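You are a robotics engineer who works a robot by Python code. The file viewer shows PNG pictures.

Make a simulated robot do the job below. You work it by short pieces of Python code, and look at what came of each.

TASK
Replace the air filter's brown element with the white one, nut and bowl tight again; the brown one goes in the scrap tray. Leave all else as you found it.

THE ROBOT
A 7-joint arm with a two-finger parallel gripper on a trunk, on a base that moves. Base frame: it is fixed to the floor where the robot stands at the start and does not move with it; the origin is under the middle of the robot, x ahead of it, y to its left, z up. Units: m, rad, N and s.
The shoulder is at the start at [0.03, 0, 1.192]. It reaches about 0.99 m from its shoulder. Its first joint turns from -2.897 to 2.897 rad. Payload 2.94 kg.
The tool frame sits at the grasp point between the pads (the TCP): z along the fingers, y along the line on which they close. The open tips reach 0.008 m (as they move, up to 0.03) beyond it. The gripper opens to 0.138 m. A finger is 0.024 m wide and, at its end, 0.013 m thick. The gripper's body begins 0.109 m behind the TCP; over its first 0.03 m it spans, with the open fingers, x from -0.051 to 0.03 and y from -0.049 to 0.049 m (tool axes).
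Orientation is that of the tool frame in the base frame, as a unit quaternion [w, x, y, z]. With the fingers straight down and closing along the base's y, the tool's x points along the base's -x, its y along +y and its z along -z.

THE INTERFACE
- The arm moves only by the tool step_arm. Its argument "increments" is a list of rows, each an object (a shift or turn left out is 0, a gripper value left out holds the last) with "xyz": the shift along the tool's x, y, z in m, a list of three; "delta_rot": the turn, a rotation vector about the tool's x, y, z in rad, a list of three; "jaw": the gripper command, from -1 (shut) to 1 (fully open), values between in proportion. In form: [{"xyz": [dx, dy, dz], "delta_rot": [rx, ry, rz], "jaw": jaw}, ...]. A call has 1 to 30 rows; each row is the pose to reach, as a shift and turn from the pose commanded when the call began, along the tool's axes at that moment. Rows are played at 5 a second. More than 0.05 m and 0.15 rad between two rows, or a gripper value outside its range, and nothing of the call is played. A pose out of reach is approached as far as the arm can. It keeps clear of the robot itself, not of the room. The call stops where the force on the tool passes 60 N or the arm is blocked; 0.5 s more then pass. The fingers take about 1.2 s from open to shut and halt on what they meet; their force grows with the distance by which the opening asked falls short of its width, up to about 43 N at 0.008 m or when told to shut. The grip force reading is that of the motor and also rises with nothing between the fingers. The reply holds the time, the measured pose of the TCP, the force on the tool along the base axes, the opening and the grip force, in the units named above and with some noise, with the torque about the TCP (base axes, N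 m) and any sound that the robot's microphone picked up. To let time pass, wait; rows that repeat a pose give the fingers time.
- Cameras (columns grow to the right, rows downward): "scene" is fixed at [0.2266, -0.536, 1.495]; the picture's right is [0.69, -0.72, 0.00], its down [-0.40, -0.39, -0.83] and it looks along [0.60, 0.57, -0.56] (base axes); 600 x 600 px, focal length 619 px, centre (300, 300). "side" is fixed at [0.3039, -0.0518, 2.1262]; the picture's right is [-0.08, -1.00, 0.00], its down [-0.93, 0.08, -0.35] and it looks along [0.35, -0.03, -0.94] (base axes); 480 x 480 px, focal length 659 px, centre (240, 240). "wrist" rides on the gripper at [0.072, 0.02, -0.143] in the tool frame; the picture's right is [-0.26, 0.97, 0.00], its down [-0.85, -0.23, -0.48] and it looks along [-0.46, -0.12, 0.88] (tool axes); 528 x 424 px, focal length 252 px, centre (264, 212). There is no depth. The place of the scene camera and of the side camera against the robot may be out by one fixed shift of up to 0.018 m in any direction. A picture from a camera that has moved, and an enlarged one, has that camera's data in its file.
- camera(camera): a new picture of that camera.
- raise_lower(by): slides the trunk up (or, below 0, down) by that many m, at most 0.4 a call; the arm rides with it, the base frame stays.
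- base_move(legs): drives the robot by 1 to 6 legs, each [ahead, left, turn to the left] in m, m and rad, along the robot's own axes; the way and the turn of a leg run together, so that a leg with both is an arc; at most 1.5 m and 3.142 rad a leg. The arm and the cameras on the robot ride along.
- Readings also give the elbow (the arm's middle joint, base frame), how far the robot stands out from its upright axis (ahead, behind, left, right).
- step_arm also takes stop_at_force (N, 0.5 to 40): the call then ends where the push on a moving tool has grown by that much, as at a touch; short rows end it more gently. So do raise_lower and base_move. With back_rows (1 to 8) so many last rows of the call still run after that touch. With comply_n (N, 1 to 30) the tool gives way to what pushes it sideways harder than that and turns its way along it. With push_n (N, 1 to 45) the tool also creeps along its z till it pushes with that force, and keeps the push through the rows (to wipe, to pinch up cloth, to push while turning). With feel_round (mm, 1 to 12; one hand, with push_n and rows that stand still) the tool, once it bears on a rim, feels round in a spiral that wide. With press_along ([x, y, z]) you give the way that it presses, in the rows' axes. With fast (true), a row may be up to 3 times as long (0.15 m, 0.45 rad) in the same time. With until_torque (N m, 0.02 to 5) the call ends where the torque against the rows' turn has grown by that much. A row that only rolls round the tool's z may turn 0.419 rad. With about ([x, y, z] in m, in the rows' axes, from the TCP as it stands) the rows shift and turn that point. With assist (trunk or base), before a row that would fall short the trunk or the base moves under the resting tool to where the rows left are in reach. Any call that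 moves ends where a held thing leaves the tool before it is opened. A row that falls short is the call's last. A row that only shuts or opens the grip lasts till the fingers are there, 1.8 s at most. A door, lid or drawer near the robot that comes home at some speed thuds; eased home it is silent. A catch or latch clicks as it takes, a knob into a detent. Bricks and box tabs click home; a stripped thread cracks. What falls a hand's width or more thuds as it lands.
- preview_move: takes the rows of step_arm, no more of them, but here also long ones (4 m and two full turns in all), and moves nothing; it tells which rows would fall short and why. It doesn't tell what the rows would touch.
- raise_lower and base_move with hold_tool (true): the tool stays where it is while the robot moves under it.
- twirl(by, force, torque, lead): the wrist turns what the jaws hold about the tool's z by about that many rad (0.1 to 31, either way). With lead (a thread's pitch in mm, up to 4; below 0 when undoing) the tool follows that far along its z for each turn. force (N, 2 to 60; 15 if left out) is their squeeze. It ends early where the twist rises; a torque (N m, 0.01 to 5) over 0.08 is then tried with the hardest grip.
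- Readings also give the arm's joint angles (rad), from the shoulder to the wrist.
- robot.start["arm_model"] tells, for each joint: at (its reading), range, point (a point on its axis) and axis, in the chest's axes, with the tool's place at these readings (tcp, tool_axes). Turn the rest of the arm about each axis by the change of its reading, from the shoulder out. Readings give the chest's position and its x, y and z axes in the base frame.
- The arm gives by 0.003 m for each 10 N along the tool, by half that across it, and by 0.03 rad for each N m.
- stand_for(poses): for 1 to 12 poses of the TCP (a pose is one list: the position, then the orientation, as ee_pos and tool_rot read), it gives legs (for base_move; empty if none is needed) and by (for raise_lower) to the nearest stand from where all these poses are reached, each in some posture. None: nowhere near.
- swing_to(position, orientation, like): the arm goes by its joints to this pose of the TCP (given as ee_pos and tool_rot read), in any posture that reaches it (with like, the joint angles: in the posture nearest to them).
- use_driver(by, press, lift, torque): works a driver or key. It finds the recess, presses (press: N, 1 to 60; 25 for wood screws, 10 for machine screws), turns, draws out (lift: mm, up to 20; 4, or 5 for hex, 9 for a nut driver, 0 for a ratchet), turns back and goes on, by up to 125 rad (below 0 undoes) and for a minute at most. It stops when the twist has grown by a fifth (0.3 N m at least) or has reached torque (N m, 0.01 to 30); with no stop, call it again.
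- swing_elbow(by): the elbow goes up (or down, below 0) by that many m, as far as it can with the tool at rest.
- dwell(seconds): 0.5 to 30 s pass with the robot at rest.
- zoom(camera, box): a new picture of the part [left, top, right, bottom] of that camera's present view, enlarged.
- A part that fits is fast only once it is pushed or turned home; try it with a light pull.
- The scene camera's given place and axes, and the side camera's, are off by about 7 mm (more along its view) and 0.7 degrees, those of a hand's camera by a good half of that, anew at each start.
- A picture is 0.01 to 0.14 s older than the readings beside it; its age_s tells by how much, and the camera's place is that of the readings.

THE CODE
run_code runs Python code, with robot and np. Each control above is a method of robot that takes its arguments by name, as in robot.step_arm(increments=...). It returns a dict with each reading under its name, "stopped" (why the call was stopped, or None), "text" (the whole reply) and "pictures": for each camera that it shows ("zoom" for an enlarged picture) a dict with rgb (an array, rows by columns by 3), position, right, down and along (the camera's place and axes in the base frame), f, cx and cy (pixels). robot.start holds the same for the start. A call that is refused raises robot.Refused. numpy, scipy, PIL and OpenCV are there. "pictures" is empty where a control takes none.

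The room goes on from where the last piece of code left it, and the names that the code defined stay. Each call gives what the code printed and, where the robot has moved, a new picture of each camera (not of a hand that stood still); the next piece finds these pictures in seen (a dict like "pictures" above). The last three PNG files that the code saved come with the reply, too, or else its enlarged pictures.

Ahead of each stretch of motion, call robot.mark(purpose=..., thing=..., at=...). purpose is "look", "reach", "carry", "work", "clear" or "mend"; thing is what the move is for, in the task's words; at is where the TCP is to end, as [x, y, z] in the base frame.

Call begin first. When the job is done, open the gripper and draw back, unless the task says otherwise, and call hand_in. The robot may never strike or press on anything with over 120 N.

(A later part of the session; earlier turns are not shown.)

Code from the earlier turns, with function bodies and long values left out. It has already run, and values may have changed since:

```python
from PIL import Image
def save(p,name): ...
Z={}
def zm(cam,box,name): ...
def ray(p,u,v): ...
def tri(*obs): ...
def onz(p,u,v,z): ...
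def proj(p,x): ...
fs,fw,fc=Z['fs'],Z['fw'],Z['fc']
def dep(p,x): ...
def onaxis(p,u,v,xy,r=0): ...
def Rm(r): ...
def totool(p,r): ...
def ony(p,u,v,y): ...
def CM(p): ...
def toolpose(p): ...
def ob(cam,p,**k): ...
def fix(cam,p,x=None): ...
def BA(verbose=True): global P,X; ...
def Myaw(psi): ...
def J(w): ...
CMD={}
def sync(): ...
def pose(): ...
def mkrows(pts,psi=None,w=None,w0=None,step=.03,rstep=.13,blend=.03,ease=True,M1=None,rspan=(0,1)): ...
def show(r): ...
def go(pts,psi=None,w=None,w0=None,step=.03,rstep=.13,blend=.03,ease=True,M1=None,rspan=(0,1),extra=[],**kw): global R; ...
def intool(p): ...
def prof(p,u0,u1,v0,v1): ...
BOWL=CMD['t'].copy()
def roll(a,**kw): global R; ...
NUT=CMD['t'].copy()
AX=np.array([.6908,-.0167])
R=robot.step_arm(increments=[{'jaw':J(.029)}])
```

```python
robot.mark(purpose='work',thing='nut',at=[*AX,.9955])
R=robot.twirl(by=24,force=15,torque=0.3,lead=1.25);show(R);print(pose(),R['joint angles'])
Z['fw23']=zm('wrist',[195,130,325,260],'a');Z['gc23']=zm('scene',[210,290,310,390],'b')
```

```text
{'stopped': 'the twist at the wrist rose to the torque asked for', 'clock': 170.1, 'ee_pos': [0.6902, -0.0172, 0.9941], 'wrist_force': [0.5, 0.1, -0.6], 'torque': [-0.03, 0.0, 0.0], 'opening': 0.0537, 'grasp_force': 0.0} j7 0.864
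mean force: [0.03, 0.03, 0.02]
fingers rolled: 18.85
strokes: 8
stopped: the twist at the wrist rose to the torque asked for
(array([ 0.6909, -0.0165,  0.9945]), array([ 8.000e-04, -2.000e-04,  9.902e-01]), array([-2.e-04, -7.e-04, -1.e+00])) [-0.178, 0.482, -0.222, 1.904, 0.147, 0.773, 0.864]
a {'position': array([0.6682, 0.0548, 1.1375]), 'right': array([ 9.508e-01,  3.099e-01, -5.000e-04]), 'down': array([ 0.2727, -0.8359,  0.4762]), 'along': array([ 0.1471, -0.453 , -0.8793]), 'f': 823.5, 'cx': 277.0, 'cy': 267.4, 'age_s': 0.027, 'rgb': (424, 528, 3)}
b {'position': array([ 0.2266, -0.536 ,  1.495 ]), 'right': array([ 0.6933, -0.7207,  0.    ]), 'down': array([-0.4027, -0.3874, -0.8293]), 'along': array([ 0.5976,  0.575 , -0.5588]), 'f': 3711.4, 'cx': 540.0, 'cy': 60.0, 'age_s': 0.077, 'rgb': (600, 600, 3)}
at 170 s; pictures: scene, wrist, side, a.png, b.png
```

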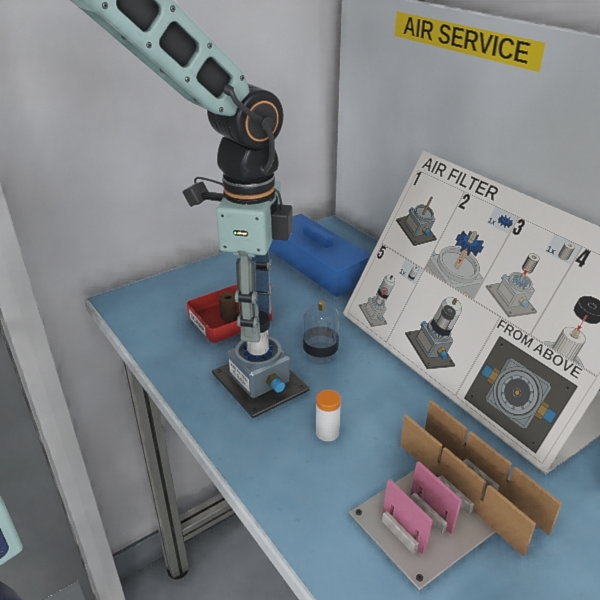

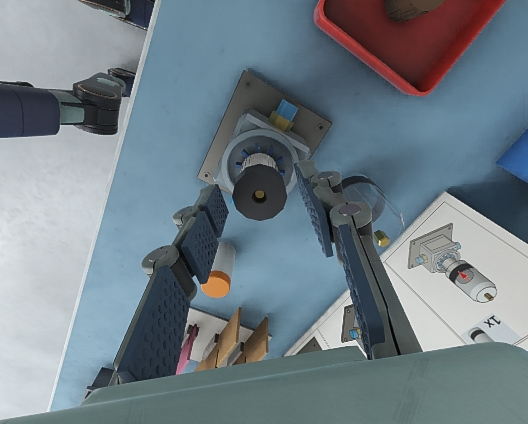

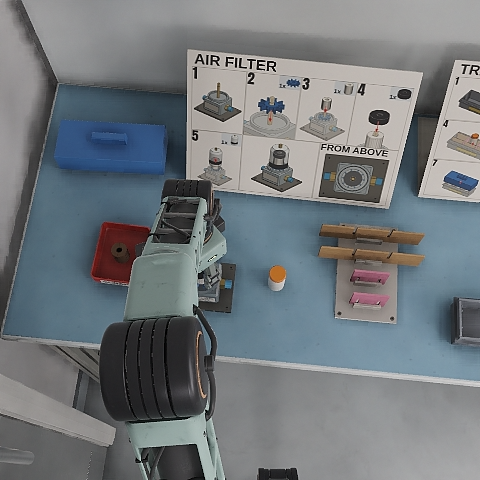

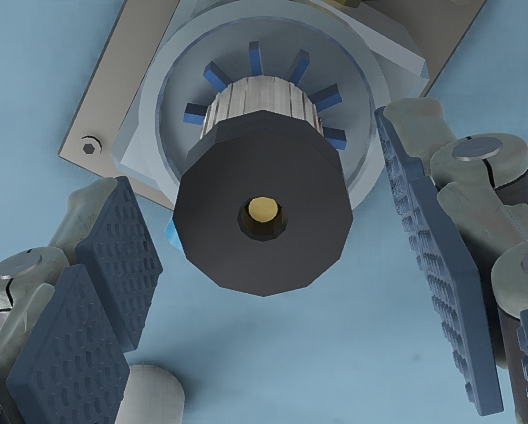

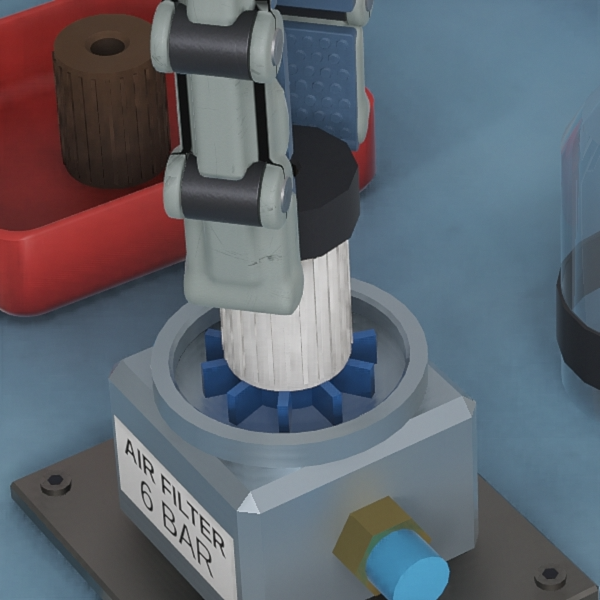

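```python
sync();CMD['t']=np.array([*AX,.9943])
robot.mark(purpose='reach',thing='bowl',at=[*BOWL])
go([[*AX,1.045],[*BOWL[:2],1.045],[*BOWL[:2],.985]],psi=.168,w=.074,w0=.054,step=.035,blend=.03,rspan=(.1,1))
Z['gc24']=zm('scene',[210,290,310,390],'b');Z['fw24']=zm('wrist',[165,100,345,280],'a')
im=np.hstack([Z[k]['rgb'][100:420,170:400] for k in('nut_tight_c','gc24')]);Image.fromarray(im.astype(np.uint8)).resize((920,640),Image.BICUBIC).save('c.png')
```

```text
{'stopped': None, 'clock': 172.6, 'ee_pos': [0.8059, -0.0368, 0.9853], 'wrist_force': [0.8, 0.8, 0.2], 'torque': [0.03, -0.05, -0.03], 'opening': 0.0725, 'grasp_force': 0.0} j7 0.11
joints allow a turn about the tool's z of: [3.491, -3.665]
cmd [ 0.8068 -0.0354  0.985 ] pose [ 0.8055 -0.0371  0.9852] [-0.      0.0053  0.1706] [-5.3e-03  5.0e-04 -1.0e+00]
b {'position': array([ 0.2266, -0.536 ,  1.495 ]), 'right': array([ 0.6933, -0.7207,  0.    ]), 'down': array([-0.4027, -0.3874, -0.8293]), 'along': array([ 0.5976,  0.575 , -0.5588]), 'f': 3711.4, 'cx': 540.0, 'cy': 60.0, 'age_s': 0.11, 'rgb': (600, 600, 3)}
a {'position': array([ 0.7387, -0.0052,  1.1286]), 'right': array([ 0.4225,  0.9064, -0.0019]), 'down': array([ 0.7998, -0.3718,  0.4713]), 'along': array([ 0.4265, -0.2007, -0.882 ]), 'f': 594.8, 'cx': 285.2, 'cy': 263.8, 'age_s': 0.027, 'rgb': (424, 528, 3)}
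at 173 s; pictures: scene, wrist, side, b.png, a.png, c.png
```

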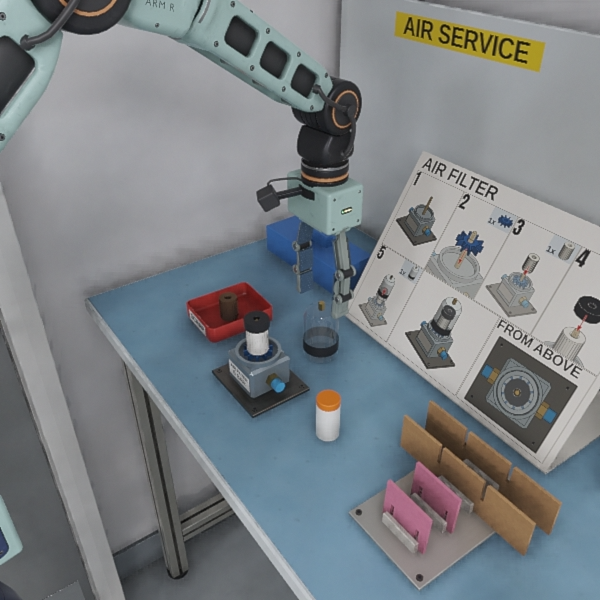

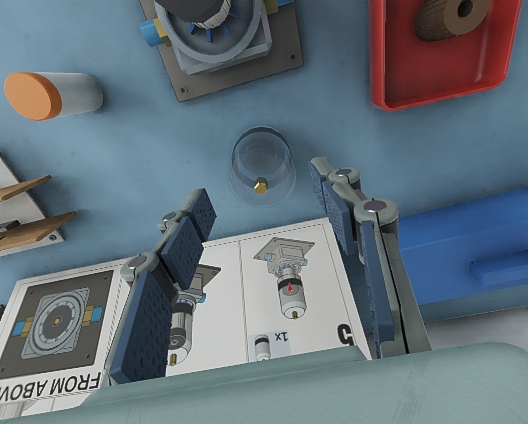

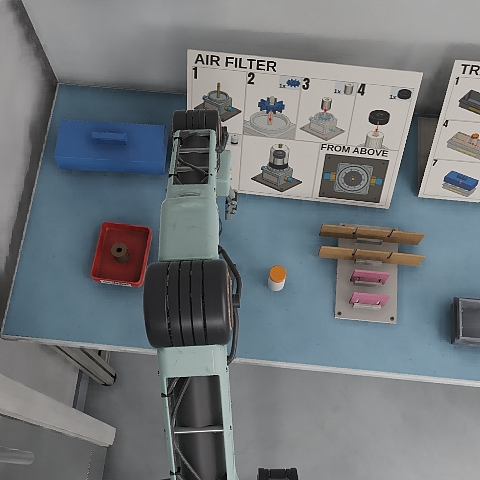

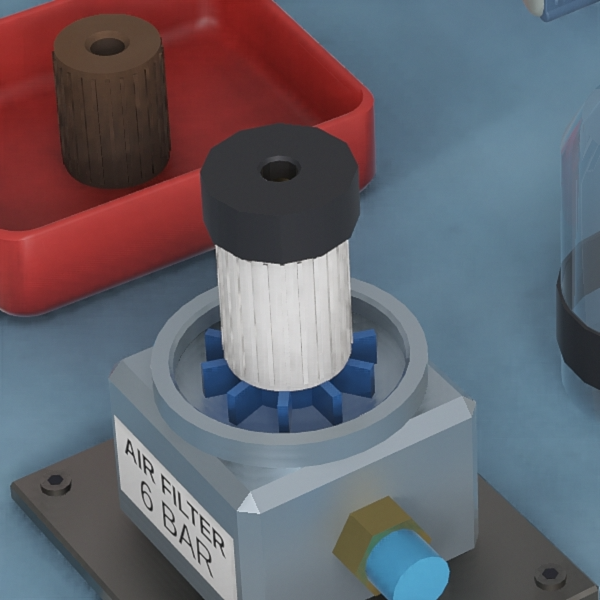

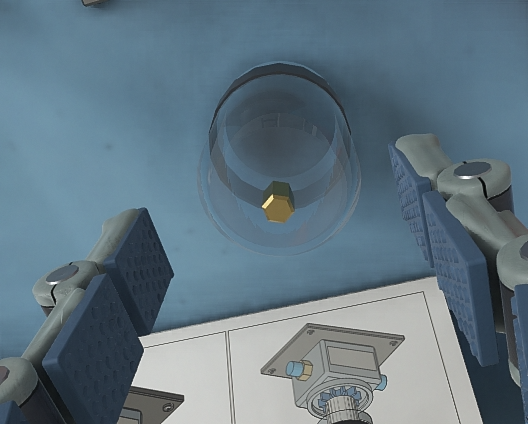

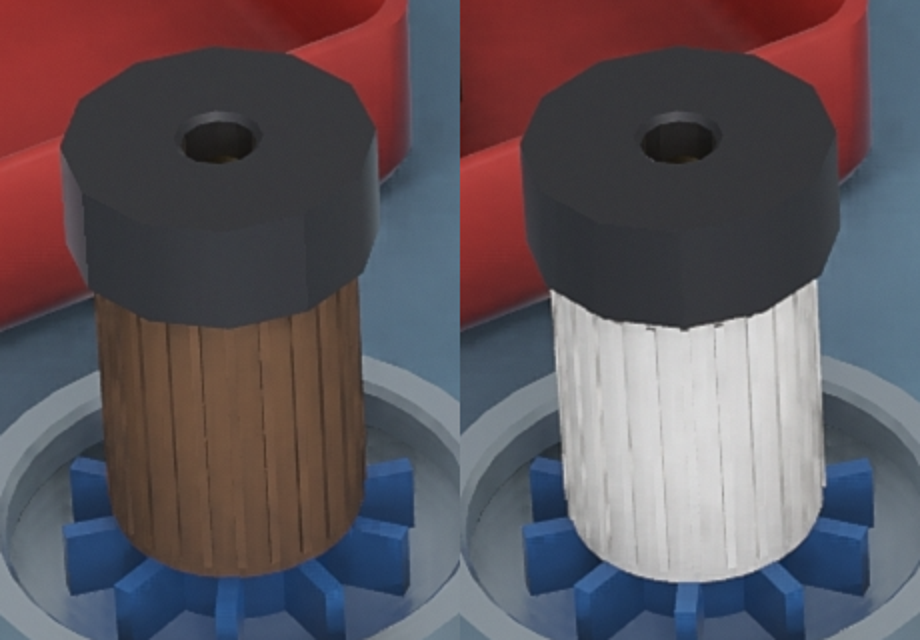

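```python
q=intool(Z['fw24']);t,M=toolpose(Z['fw24']);o=onz(q,277.5,208.5,t[2]-.9544);print(o)
tgt=CMD['t']+CMD['M']@[o[0]*.7,o[1]*.7,0];tgt[2]=.9275
go([tgt],w=.066,w0=.073,step=.022)
R=robot.step_arm(increments=[{'jaw':J(.047)}]);show(R);print(pose())
Z['fw25']=zm('wrist',[165,130,345,310],'c')
robot.mark(purpose='carry',thing='bowl',at=[*AX,.989])
go([[*tgt[:2],1.085],[*AX,1.085],[*AX,1.058]],psi=-1.4,step=.035,rstep=.14,blend=.03,rspan=(.1,1))
Z['fw26']=zm('wrist',[165,100,345,280],'a');Z['gc26']=zm('scene',[190,250,330,390],'b')
```

```text
[-0.00020952  0.00111742  0.03083213]
{'stopped': None, 'clock': 173.9, 'ee_pos': [0.8072, -0.0349, 0.9274], 'wrist_force': [-0.3, 0.0, -0.4], 'torque': [-0.01, -0.01, 0.0], 'opening': 0.0658, 'grasp_force': 0.1} j7 0.11
joints allow a turn about the tool's z of: [3.491, -3.665]
cmd [ 0.8071 -0.0347  0.9275] pose [ 0.8066 -0.0346  0.9267] [1.000e-04 1.900e-03 1.713e-01] [-1.9e-03  1.0e-04 -1.0e+00]
{'stopped': None, 'clock': 174.6, 'ee_pos': [0.8074, -0.0351, 0.9279], 'wrist_force': [0.4, -1.3, -0.2], 'torque': [-0.02, -0.03, 0.01], 'opening': 0.0543, 'grasp_force': 33.5} j7 0.11
mean force: [0.22, 0.0, -0.25]
joints allow a turn about the tool's z of: [3.491, -3.665]
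(array([ 0.807 , -0.0347,  0.9276]), array([0.0005, 0.0028, 0.1689]), array([-2.8e-03, -3.0e-04, -1.0e+00]))
c {'position': array([ 0.7398, -0.0028,  1.0708]), 'right': array([ 0.4209,  0.9071, -0.0016]), 'down': array([ 0.7993, -0.3701,  0.4736]), 'along': array([ 0.4289, -0.2006, -0.8808]), 'f': 594.8, 'cx': 285.2, 'cy': 193.2, 'age_s': 0.038, 'rgb': (424, 528, 3)}
{'stopped': None, 'clock': 178.4, 'ee_pos': [0.691, -0.0166, 1.0583], 'wrist_force': [0.0, 0.1, -1.2], 'torque': [-0.01, -0.02, 0.0], 'opening': 0.0543, 'grasp_force': 33.0} j7 -1.281
joints allow a turn about the tool's z of: [5.236, -2.443]
cmd [ 0.6908 -0.0167  1.058 ] pose [ 0.6909 -0.016   1.0589] [ 0.0015  0.0024 -1.4005] [-8.0e-04 -2.5e-03 -1.0e+00]
a {'position': array([ 0.6591, -0.0832,  1.2021]), 'right': array([-9.065e-01,  4.223e-01, -4.000e-04]), 'down': array([0.3717, 0.7986, 0.4734]), 'along': array([ 0.2003,  0.429 , -0.8809]), 'f': 594.8, 'cx': 285.2, 'cy': 263.8, 'age_s': 0.044, 'rgb': (424, 528, 3)}
b {'position': array([ 0.2266, -0.536 ,  1.495 ]), 'right': array([ 0.6933, -0.7207,  0.    ]), 'down': array([-0.4027, -0.3874, -0.8293]), 'along': array([ 0.5976,  0.575 , -0.5588]), 'f': 2651.0, 'cx': 471.4, 'cy': 214.3, 'age_s': 0.094, 'rgb': (600, 600, 3)}
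at 178 s; pictures: scene, wrist, side, c.png, a.png, b.png
```

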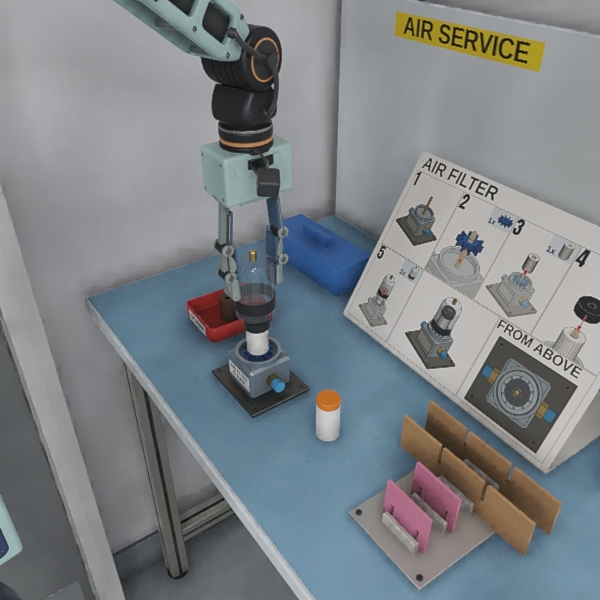

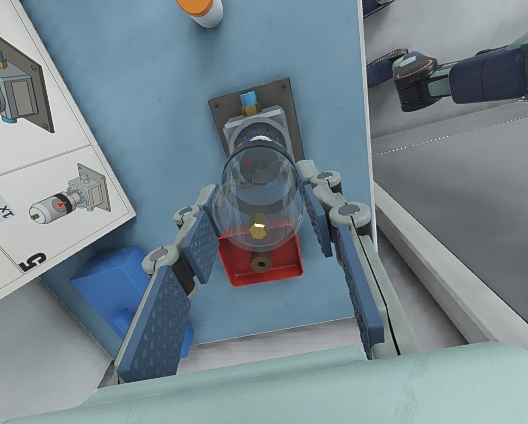

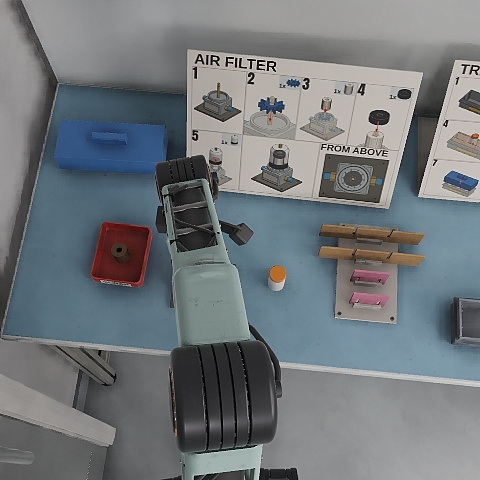

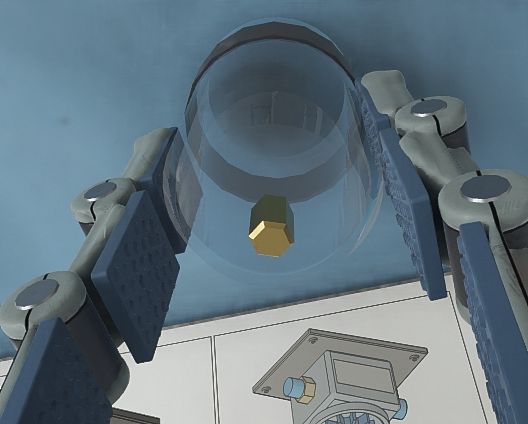

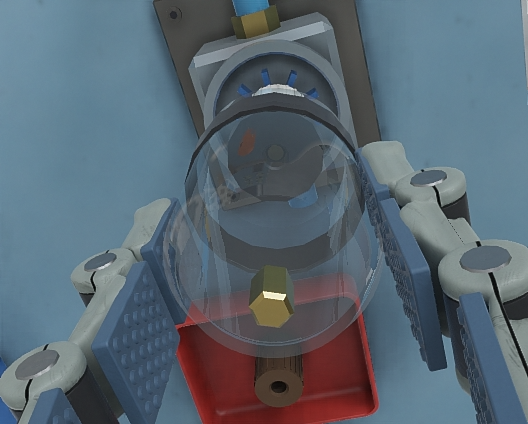

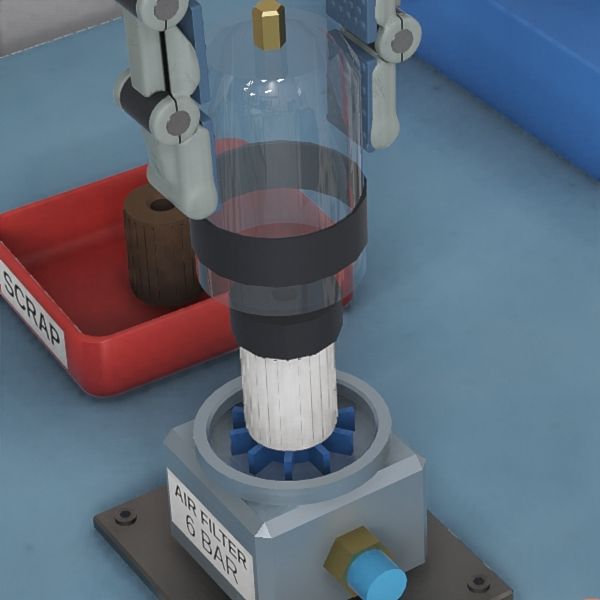

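```python
go([[*AX,1.003]],step=.02,ease=False)
go([[*AX,.982]],step=.003,ease=False,stop_at_force=5)
Z['fw27']=zm('wrist',[165,130,345,310],'a');Z['gc27']=zm('scene',[200,285,330,425],'b')
print(prof(Z['gc27'],262,282,295,326))
```

```text
{'stopped': None, 'clock': 179.4, 'ee_pos': [0.6901, -0.0167, 1.005], 'wrist_force': [-0.1, 0.1, -1.1], 'torque': [0.0, 0.0, 0.01], 'opening': 0.0543, 'grasp_force': 33.4} j7 -1.248
joints allow a turn about the tool's z of: [5.236, -2.443]
cmd [ 0.6908 -0.0167  1.003 ] pose [ 0.6913 -0.0159  1.0042] [-1.2000e-03  2.0000e-03 -1.3988e+00] [-2.2e-03 -3.0e-04 -1.0e+00]
{'stopped': "stopped in row 7: the force on the tool changed by as much as was asked; the commanded pose now lies on the row's line, as far along as the tool got", 'clock': 181.3, 'ee_pos': [0.6913, -0.0162, 0.9889], 'wrist_force': [-0.1, 0.6, 1.2], 'torque': [0.04, -0.13, 0.03], 'opening': 0.0543, 'grasp_force': 32.5} j7 -1.241
joints allow a turn about the tool's z of: [5.236, -2.443]
stopped in row 7: the force on the tool changed by as much as was asked; the commanded pose now lies on the row's line, as far along as the tool got
cmd [ 0.6905 -0.0166  0.9894] pose [ 0.6905 -0.0166  0.9894] [ 3.0000e-04 -1.2000e-03 -1.3987e+00] [ 1.e-03  5.e-04 -1.e+00]
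a {'position': array([ 0.6583, -0.0842,  1.1323]), 'right': array([-9.057e-01,  4.238e-01, -8.000e-04]), 'down': array([0.3722, 0.7965, 0.4764]), 'along': array([ 0.2027,  0.4312, -0.8792]), 'f': 594.8, 'cx': 285.2, 'cy': 193.2, 'age_s': 0.029, 'rgb': (424, 528, 3)}
b {'position': array([ 0.2266, -0.536 ,  1.495 ]), 'right': array([ 0.6933, -0.7207,  0.    ]), 'down': array([-0.4027, -0.3874, -0.8293]), 'along': array([ 0.5976,  0.575 , -0.5588]), 'f': 2651.0, 'cx': 450.0, 'cy': 64.3, 'age_s': 0.046, 'rgb': (600, 600, 3)}
[53. 53. 54. 54. 53. 53. 53. 54. 53. 56. 66. 78. 79. 78. 78. 79. 81. 83.
 84. 86. 85. 86. 85. 85. 84. 83. 83. 83. 82. 82. 81.]
at 181 s; pictures: scene, wrist, side, a.png, b.png
```

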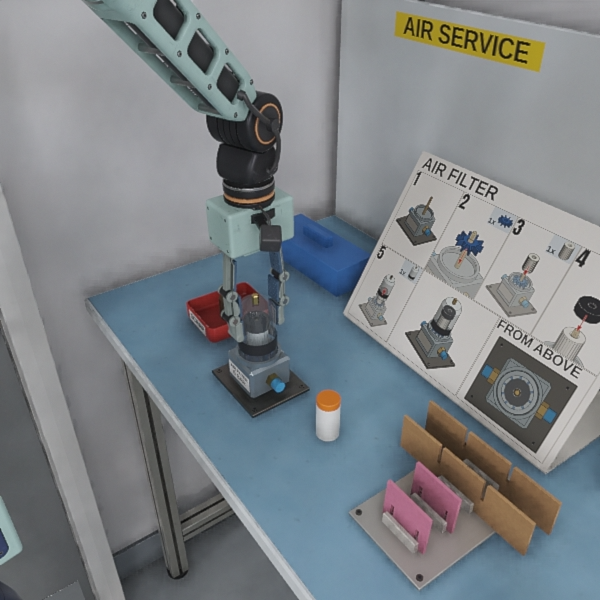

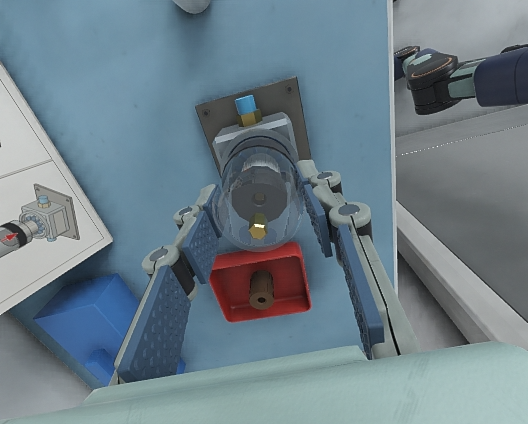

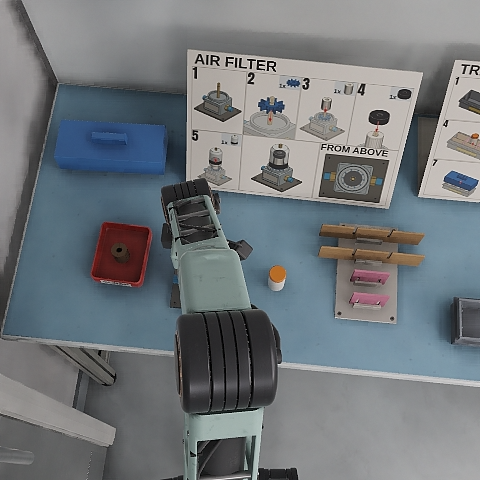

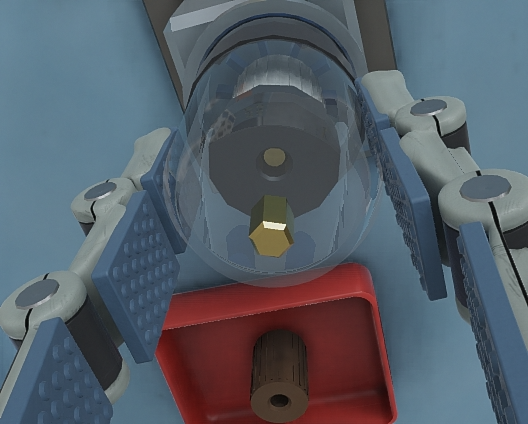

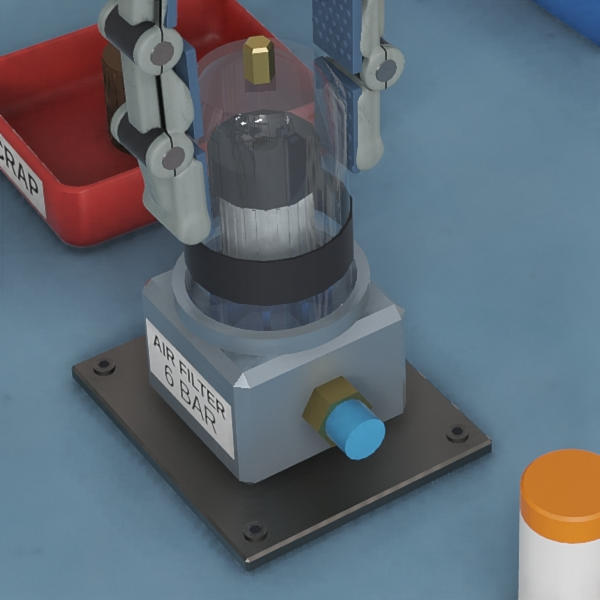

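```python
robot.mark(purpose='work',thing='bowl',at=[*AX,.984])
R=robot.twirl(by=18,force=20,torque=0.6,lead=2.5);show(R);print(pose(),R['joint angles'])
Z['fw28']=zm('wrist',[165,130,345,310],'a');Z['gc28']=zm('scene',[200,285,330,425],'b')
print(prof(Z['gc28'],262,282,305,326))
```

```text
{'stopped': 'the twist at the wrist rose to the torque asked for', 'clock': 210.3, 'ee_pos': [0.6909, -0.0179, 0.984], 'wrist_force': [-0.8, 0.0, -0.1], 'torque': [0.04, -0.03, -0.02], 'opening': 0.068, 'grasp_force': 0.0} j7 0.796
mean force: [-0.16, 0.22, 0.12]
fingers rolled: 12.689
strokes: 6
stopped: the twist at the wrist rose to the torque asked for
(array([ 0.6901, -0.0163,  0.9834]), array([-4.000e-04,  1.400e-03,  9.383e-01]), array([-1.1e-03,  9.0e-04, -1.0e+00])) [-0.182, 0.503, -0.23, 1.909, 0.166, 0.747, 0.796]
a {'position': array([0.6638, 0.0535, 1.1265]), 'right': array([ 9.335e-01,  3.587e-01, -8.000e-04]), 'down': array([ 0.3161, -0.8215,  0.4746]), 'along': array([ 0.1696, -0.4432, -0.8802]), 'f': 594.8, 'cx': 285.2, 'cy': 193.2, 'age_s': 0.037, 'rgb': (424, 528, 3)}
b {'position': array([ 0.2266, -0.536 ,  1.495 ]), 'right': array([ 0.6933, -0.7207,  0.    ]), 'down': array([-0.4027, -0.3874, -0.8293]), 'along': array([ 0.5976,  0.575 , -0.5588]), 'f': 2651.0, 'cx': 450.0, 'cy': 64.3, 'age_s': 0.087, 'rgb': (600, 600, 3)}
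[52. 52. 52. 52. 52. 53. 52. 52. 52. 51. 51. 57. 71. 81. 81. 81. 81. 81.
 80. 80. 80.]
at 210 s; pictures: scene, wrist, side, a.png, b.png
```

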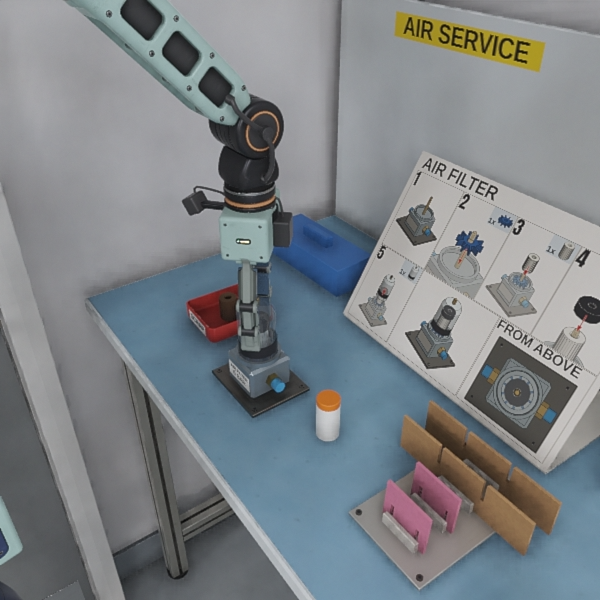

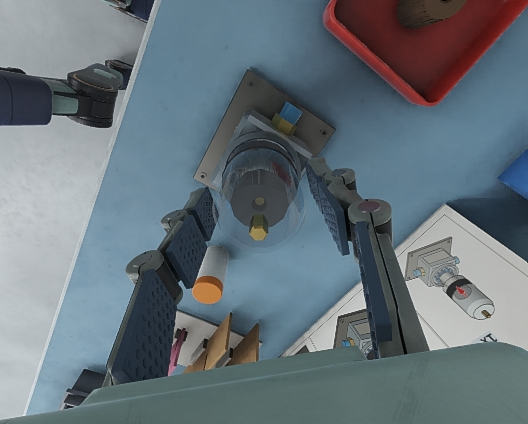

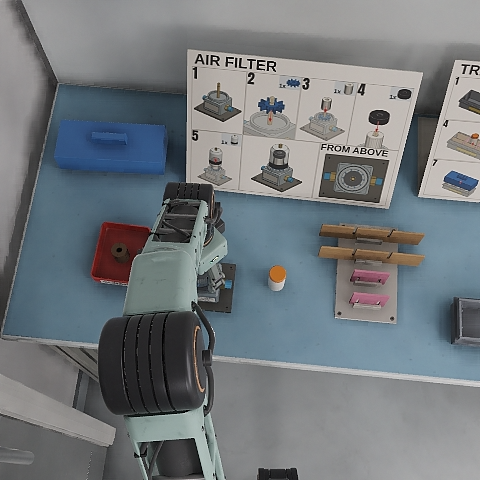

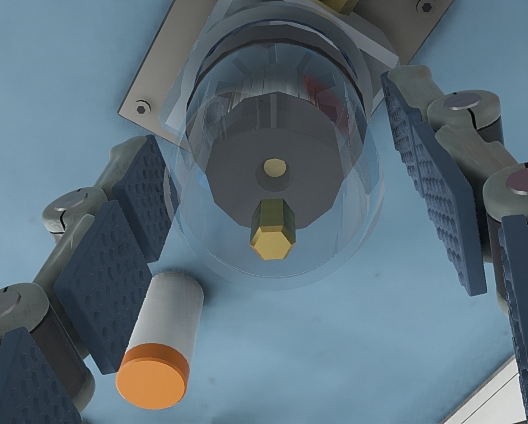

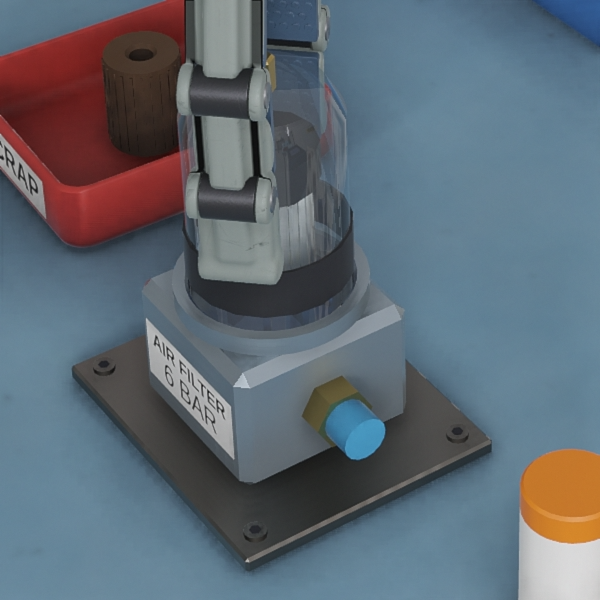

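```python
from scipy.ndimage import gaussian_filter
def edge(p):
    g=gaussian_filter(np.asarray(p['rgb'],float).mean(2),.6);out=[]
    for u in range(205,340):
        v0=int(round(263+54*np.sqrt(max(0,1-((u-271)/86)**2))-(u-271)*.04))
        d=np.diff(g[v0-7:v0+6,u]);k=int(np.clip(d.argmax(),2,len(d)-3));w=np.clip(d[k-2:k+3],0,None)
        out.append(v0-7+.5+(w*np.arange(k-2,k+3)).sum()/w.sum())
    return np.array(out)
e0=edge(fc)
for k in('gc3','gc5','gc28'):
    d=edge(Z[k])-e0;print(k,np.median(d).round(2),[np.median(x).round(2) for x in np.array_split(d,5)])
im=np.hstack([Z[k]['rgb'][240:360,170:380] for k in('gc3','gc28')]);Image.fromarray(im.astype(np.uint8)).resize((1260,360),Image.BICUBIC).save('a.png')
```

```text
gc3 -0.02 [np.float64(-0.01), np.float64(-0.03), np.float64(-0.02), np.float64(-0.02), np.float64(-0.01)]
gc5 -2.94 [np.float64(-2.84), np.float64(-2.96), np.float64(-2.94), np.float64(-2.98), np.float64(-3.05)]
gc28 0.02 [np.float64(-0.06), np.float64(-0.04), np.float64(0.01), np.float64(0.07), np.float64(0.18)]
at 210 s; pictures: a.png
```

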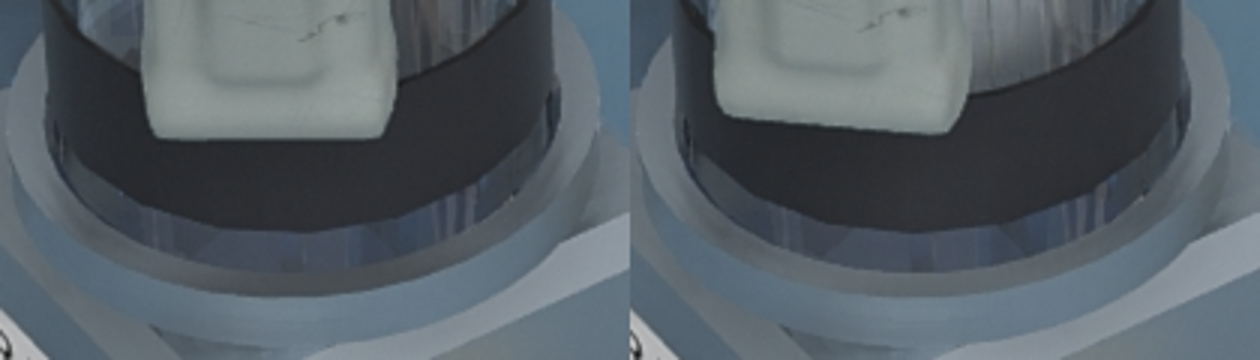

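```python
sync()
robot.mark(purpose='clear',thing='bowl',at=[.62,-.017,1.14])
go([[*AX,1.09],[.62,-.017,1.14]],w=.138,w0=.068,step=.035,blend=.03)
zm('scene',[175,270,375,470],'a');Z['end']=zm('scene',[200,285,330,425],'b');print(np.median(edge(Z['end'])-e0))
```

```text
{'stopped': None, 'clock': 212.4, 'ee_pos': [0.6222, -0.0195, 1.1406], 'wrist_force': [0.2, -0.1, 0.7], 'torque': [0.02, 0.03, 0.02], 'opening': 0.1381, 'grasp_force': 0.1} j7 0.899
joints allow a turn about the tool's z of: [2.094, -3.84]
cmd [ 0.62  -0.017  1.14 ] pose [ 0.6219 -0.0184  1.1409] [-0.0032 -0.0021  0.9365] [ 0.0032  0.0019 -1.    ]
a {'position': array([ 0.2266, -0.536 ,  1.495 ]), 'right': array([ 0.6933, -0.7207,  0.    ]), 'down': array([-0.4027, -0.3874, -0.8293]), 'along': array([ 0.5976,  0.575 , -0.5588]), 'f': 1855.7, 'cx': 375.0, 'cy': 90.0, 'age_s': 0.065, 'rgb': (600, 600, 3)}
b {'position': array([ 0.2266, -0.536 ,  1.495 ]), 'right': array([ 0.6933, -0.7207,  0.    ]), 'down': array([-0.4027, -0.3874, -0.8293]), 'along': array([ 0.5976,  0.575 , -0.5588]), 'f': 2651.0, 'cx': 450.0, 'cy': 64.3, 'age_s': 0.065, 'rgb': (600, 600, 3)}
0.02632490089666817
at 212 s; pictures: scene, wrist, side, a.png, b.png
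```

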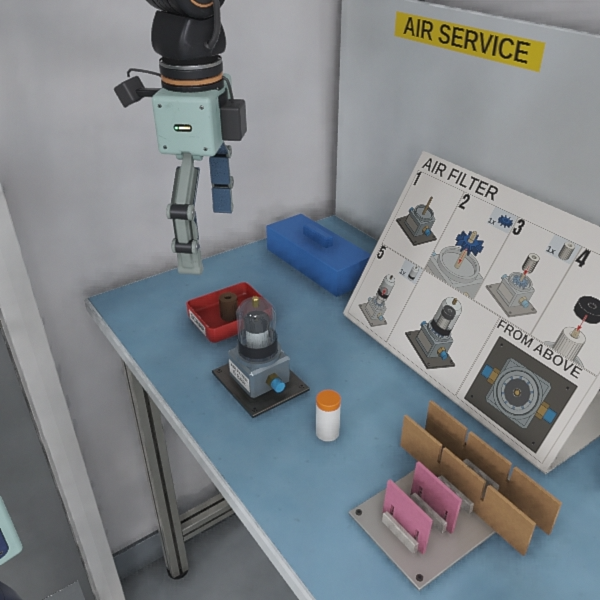

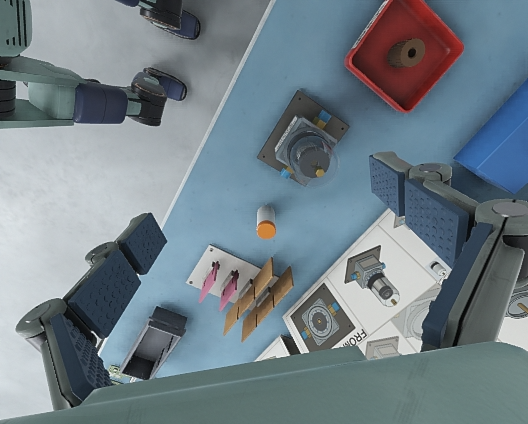

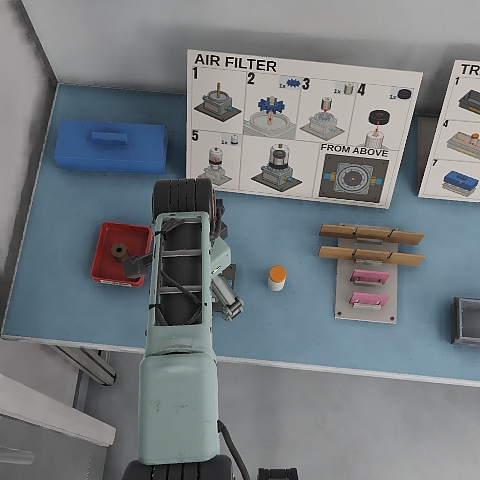

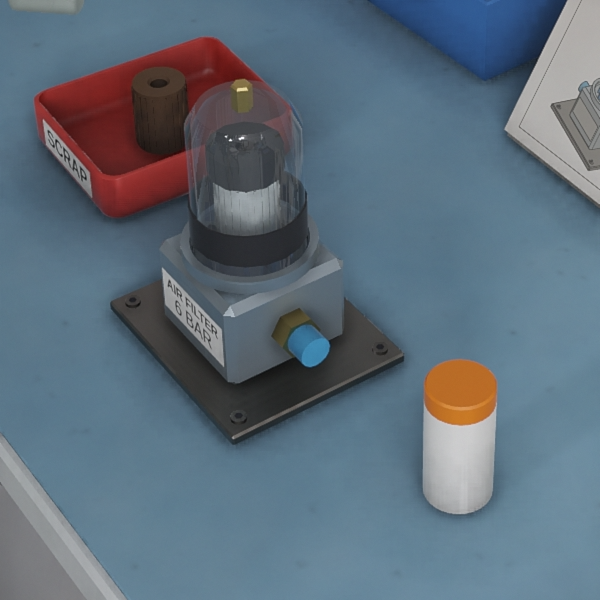

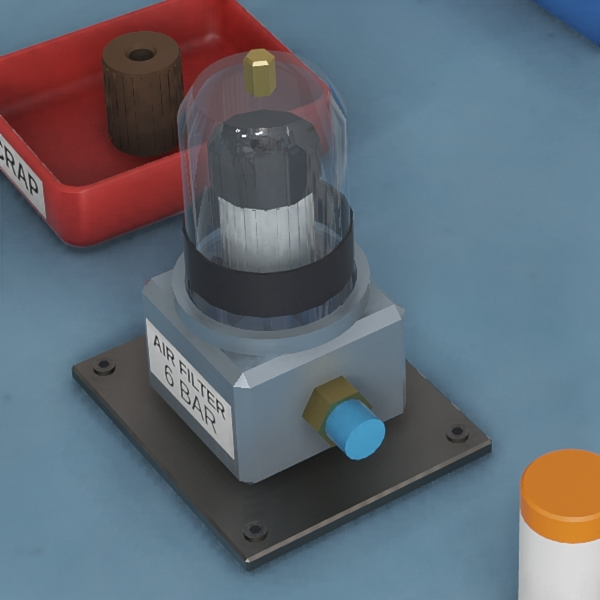

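Request:
hand_in()

```text
Handed in.
```

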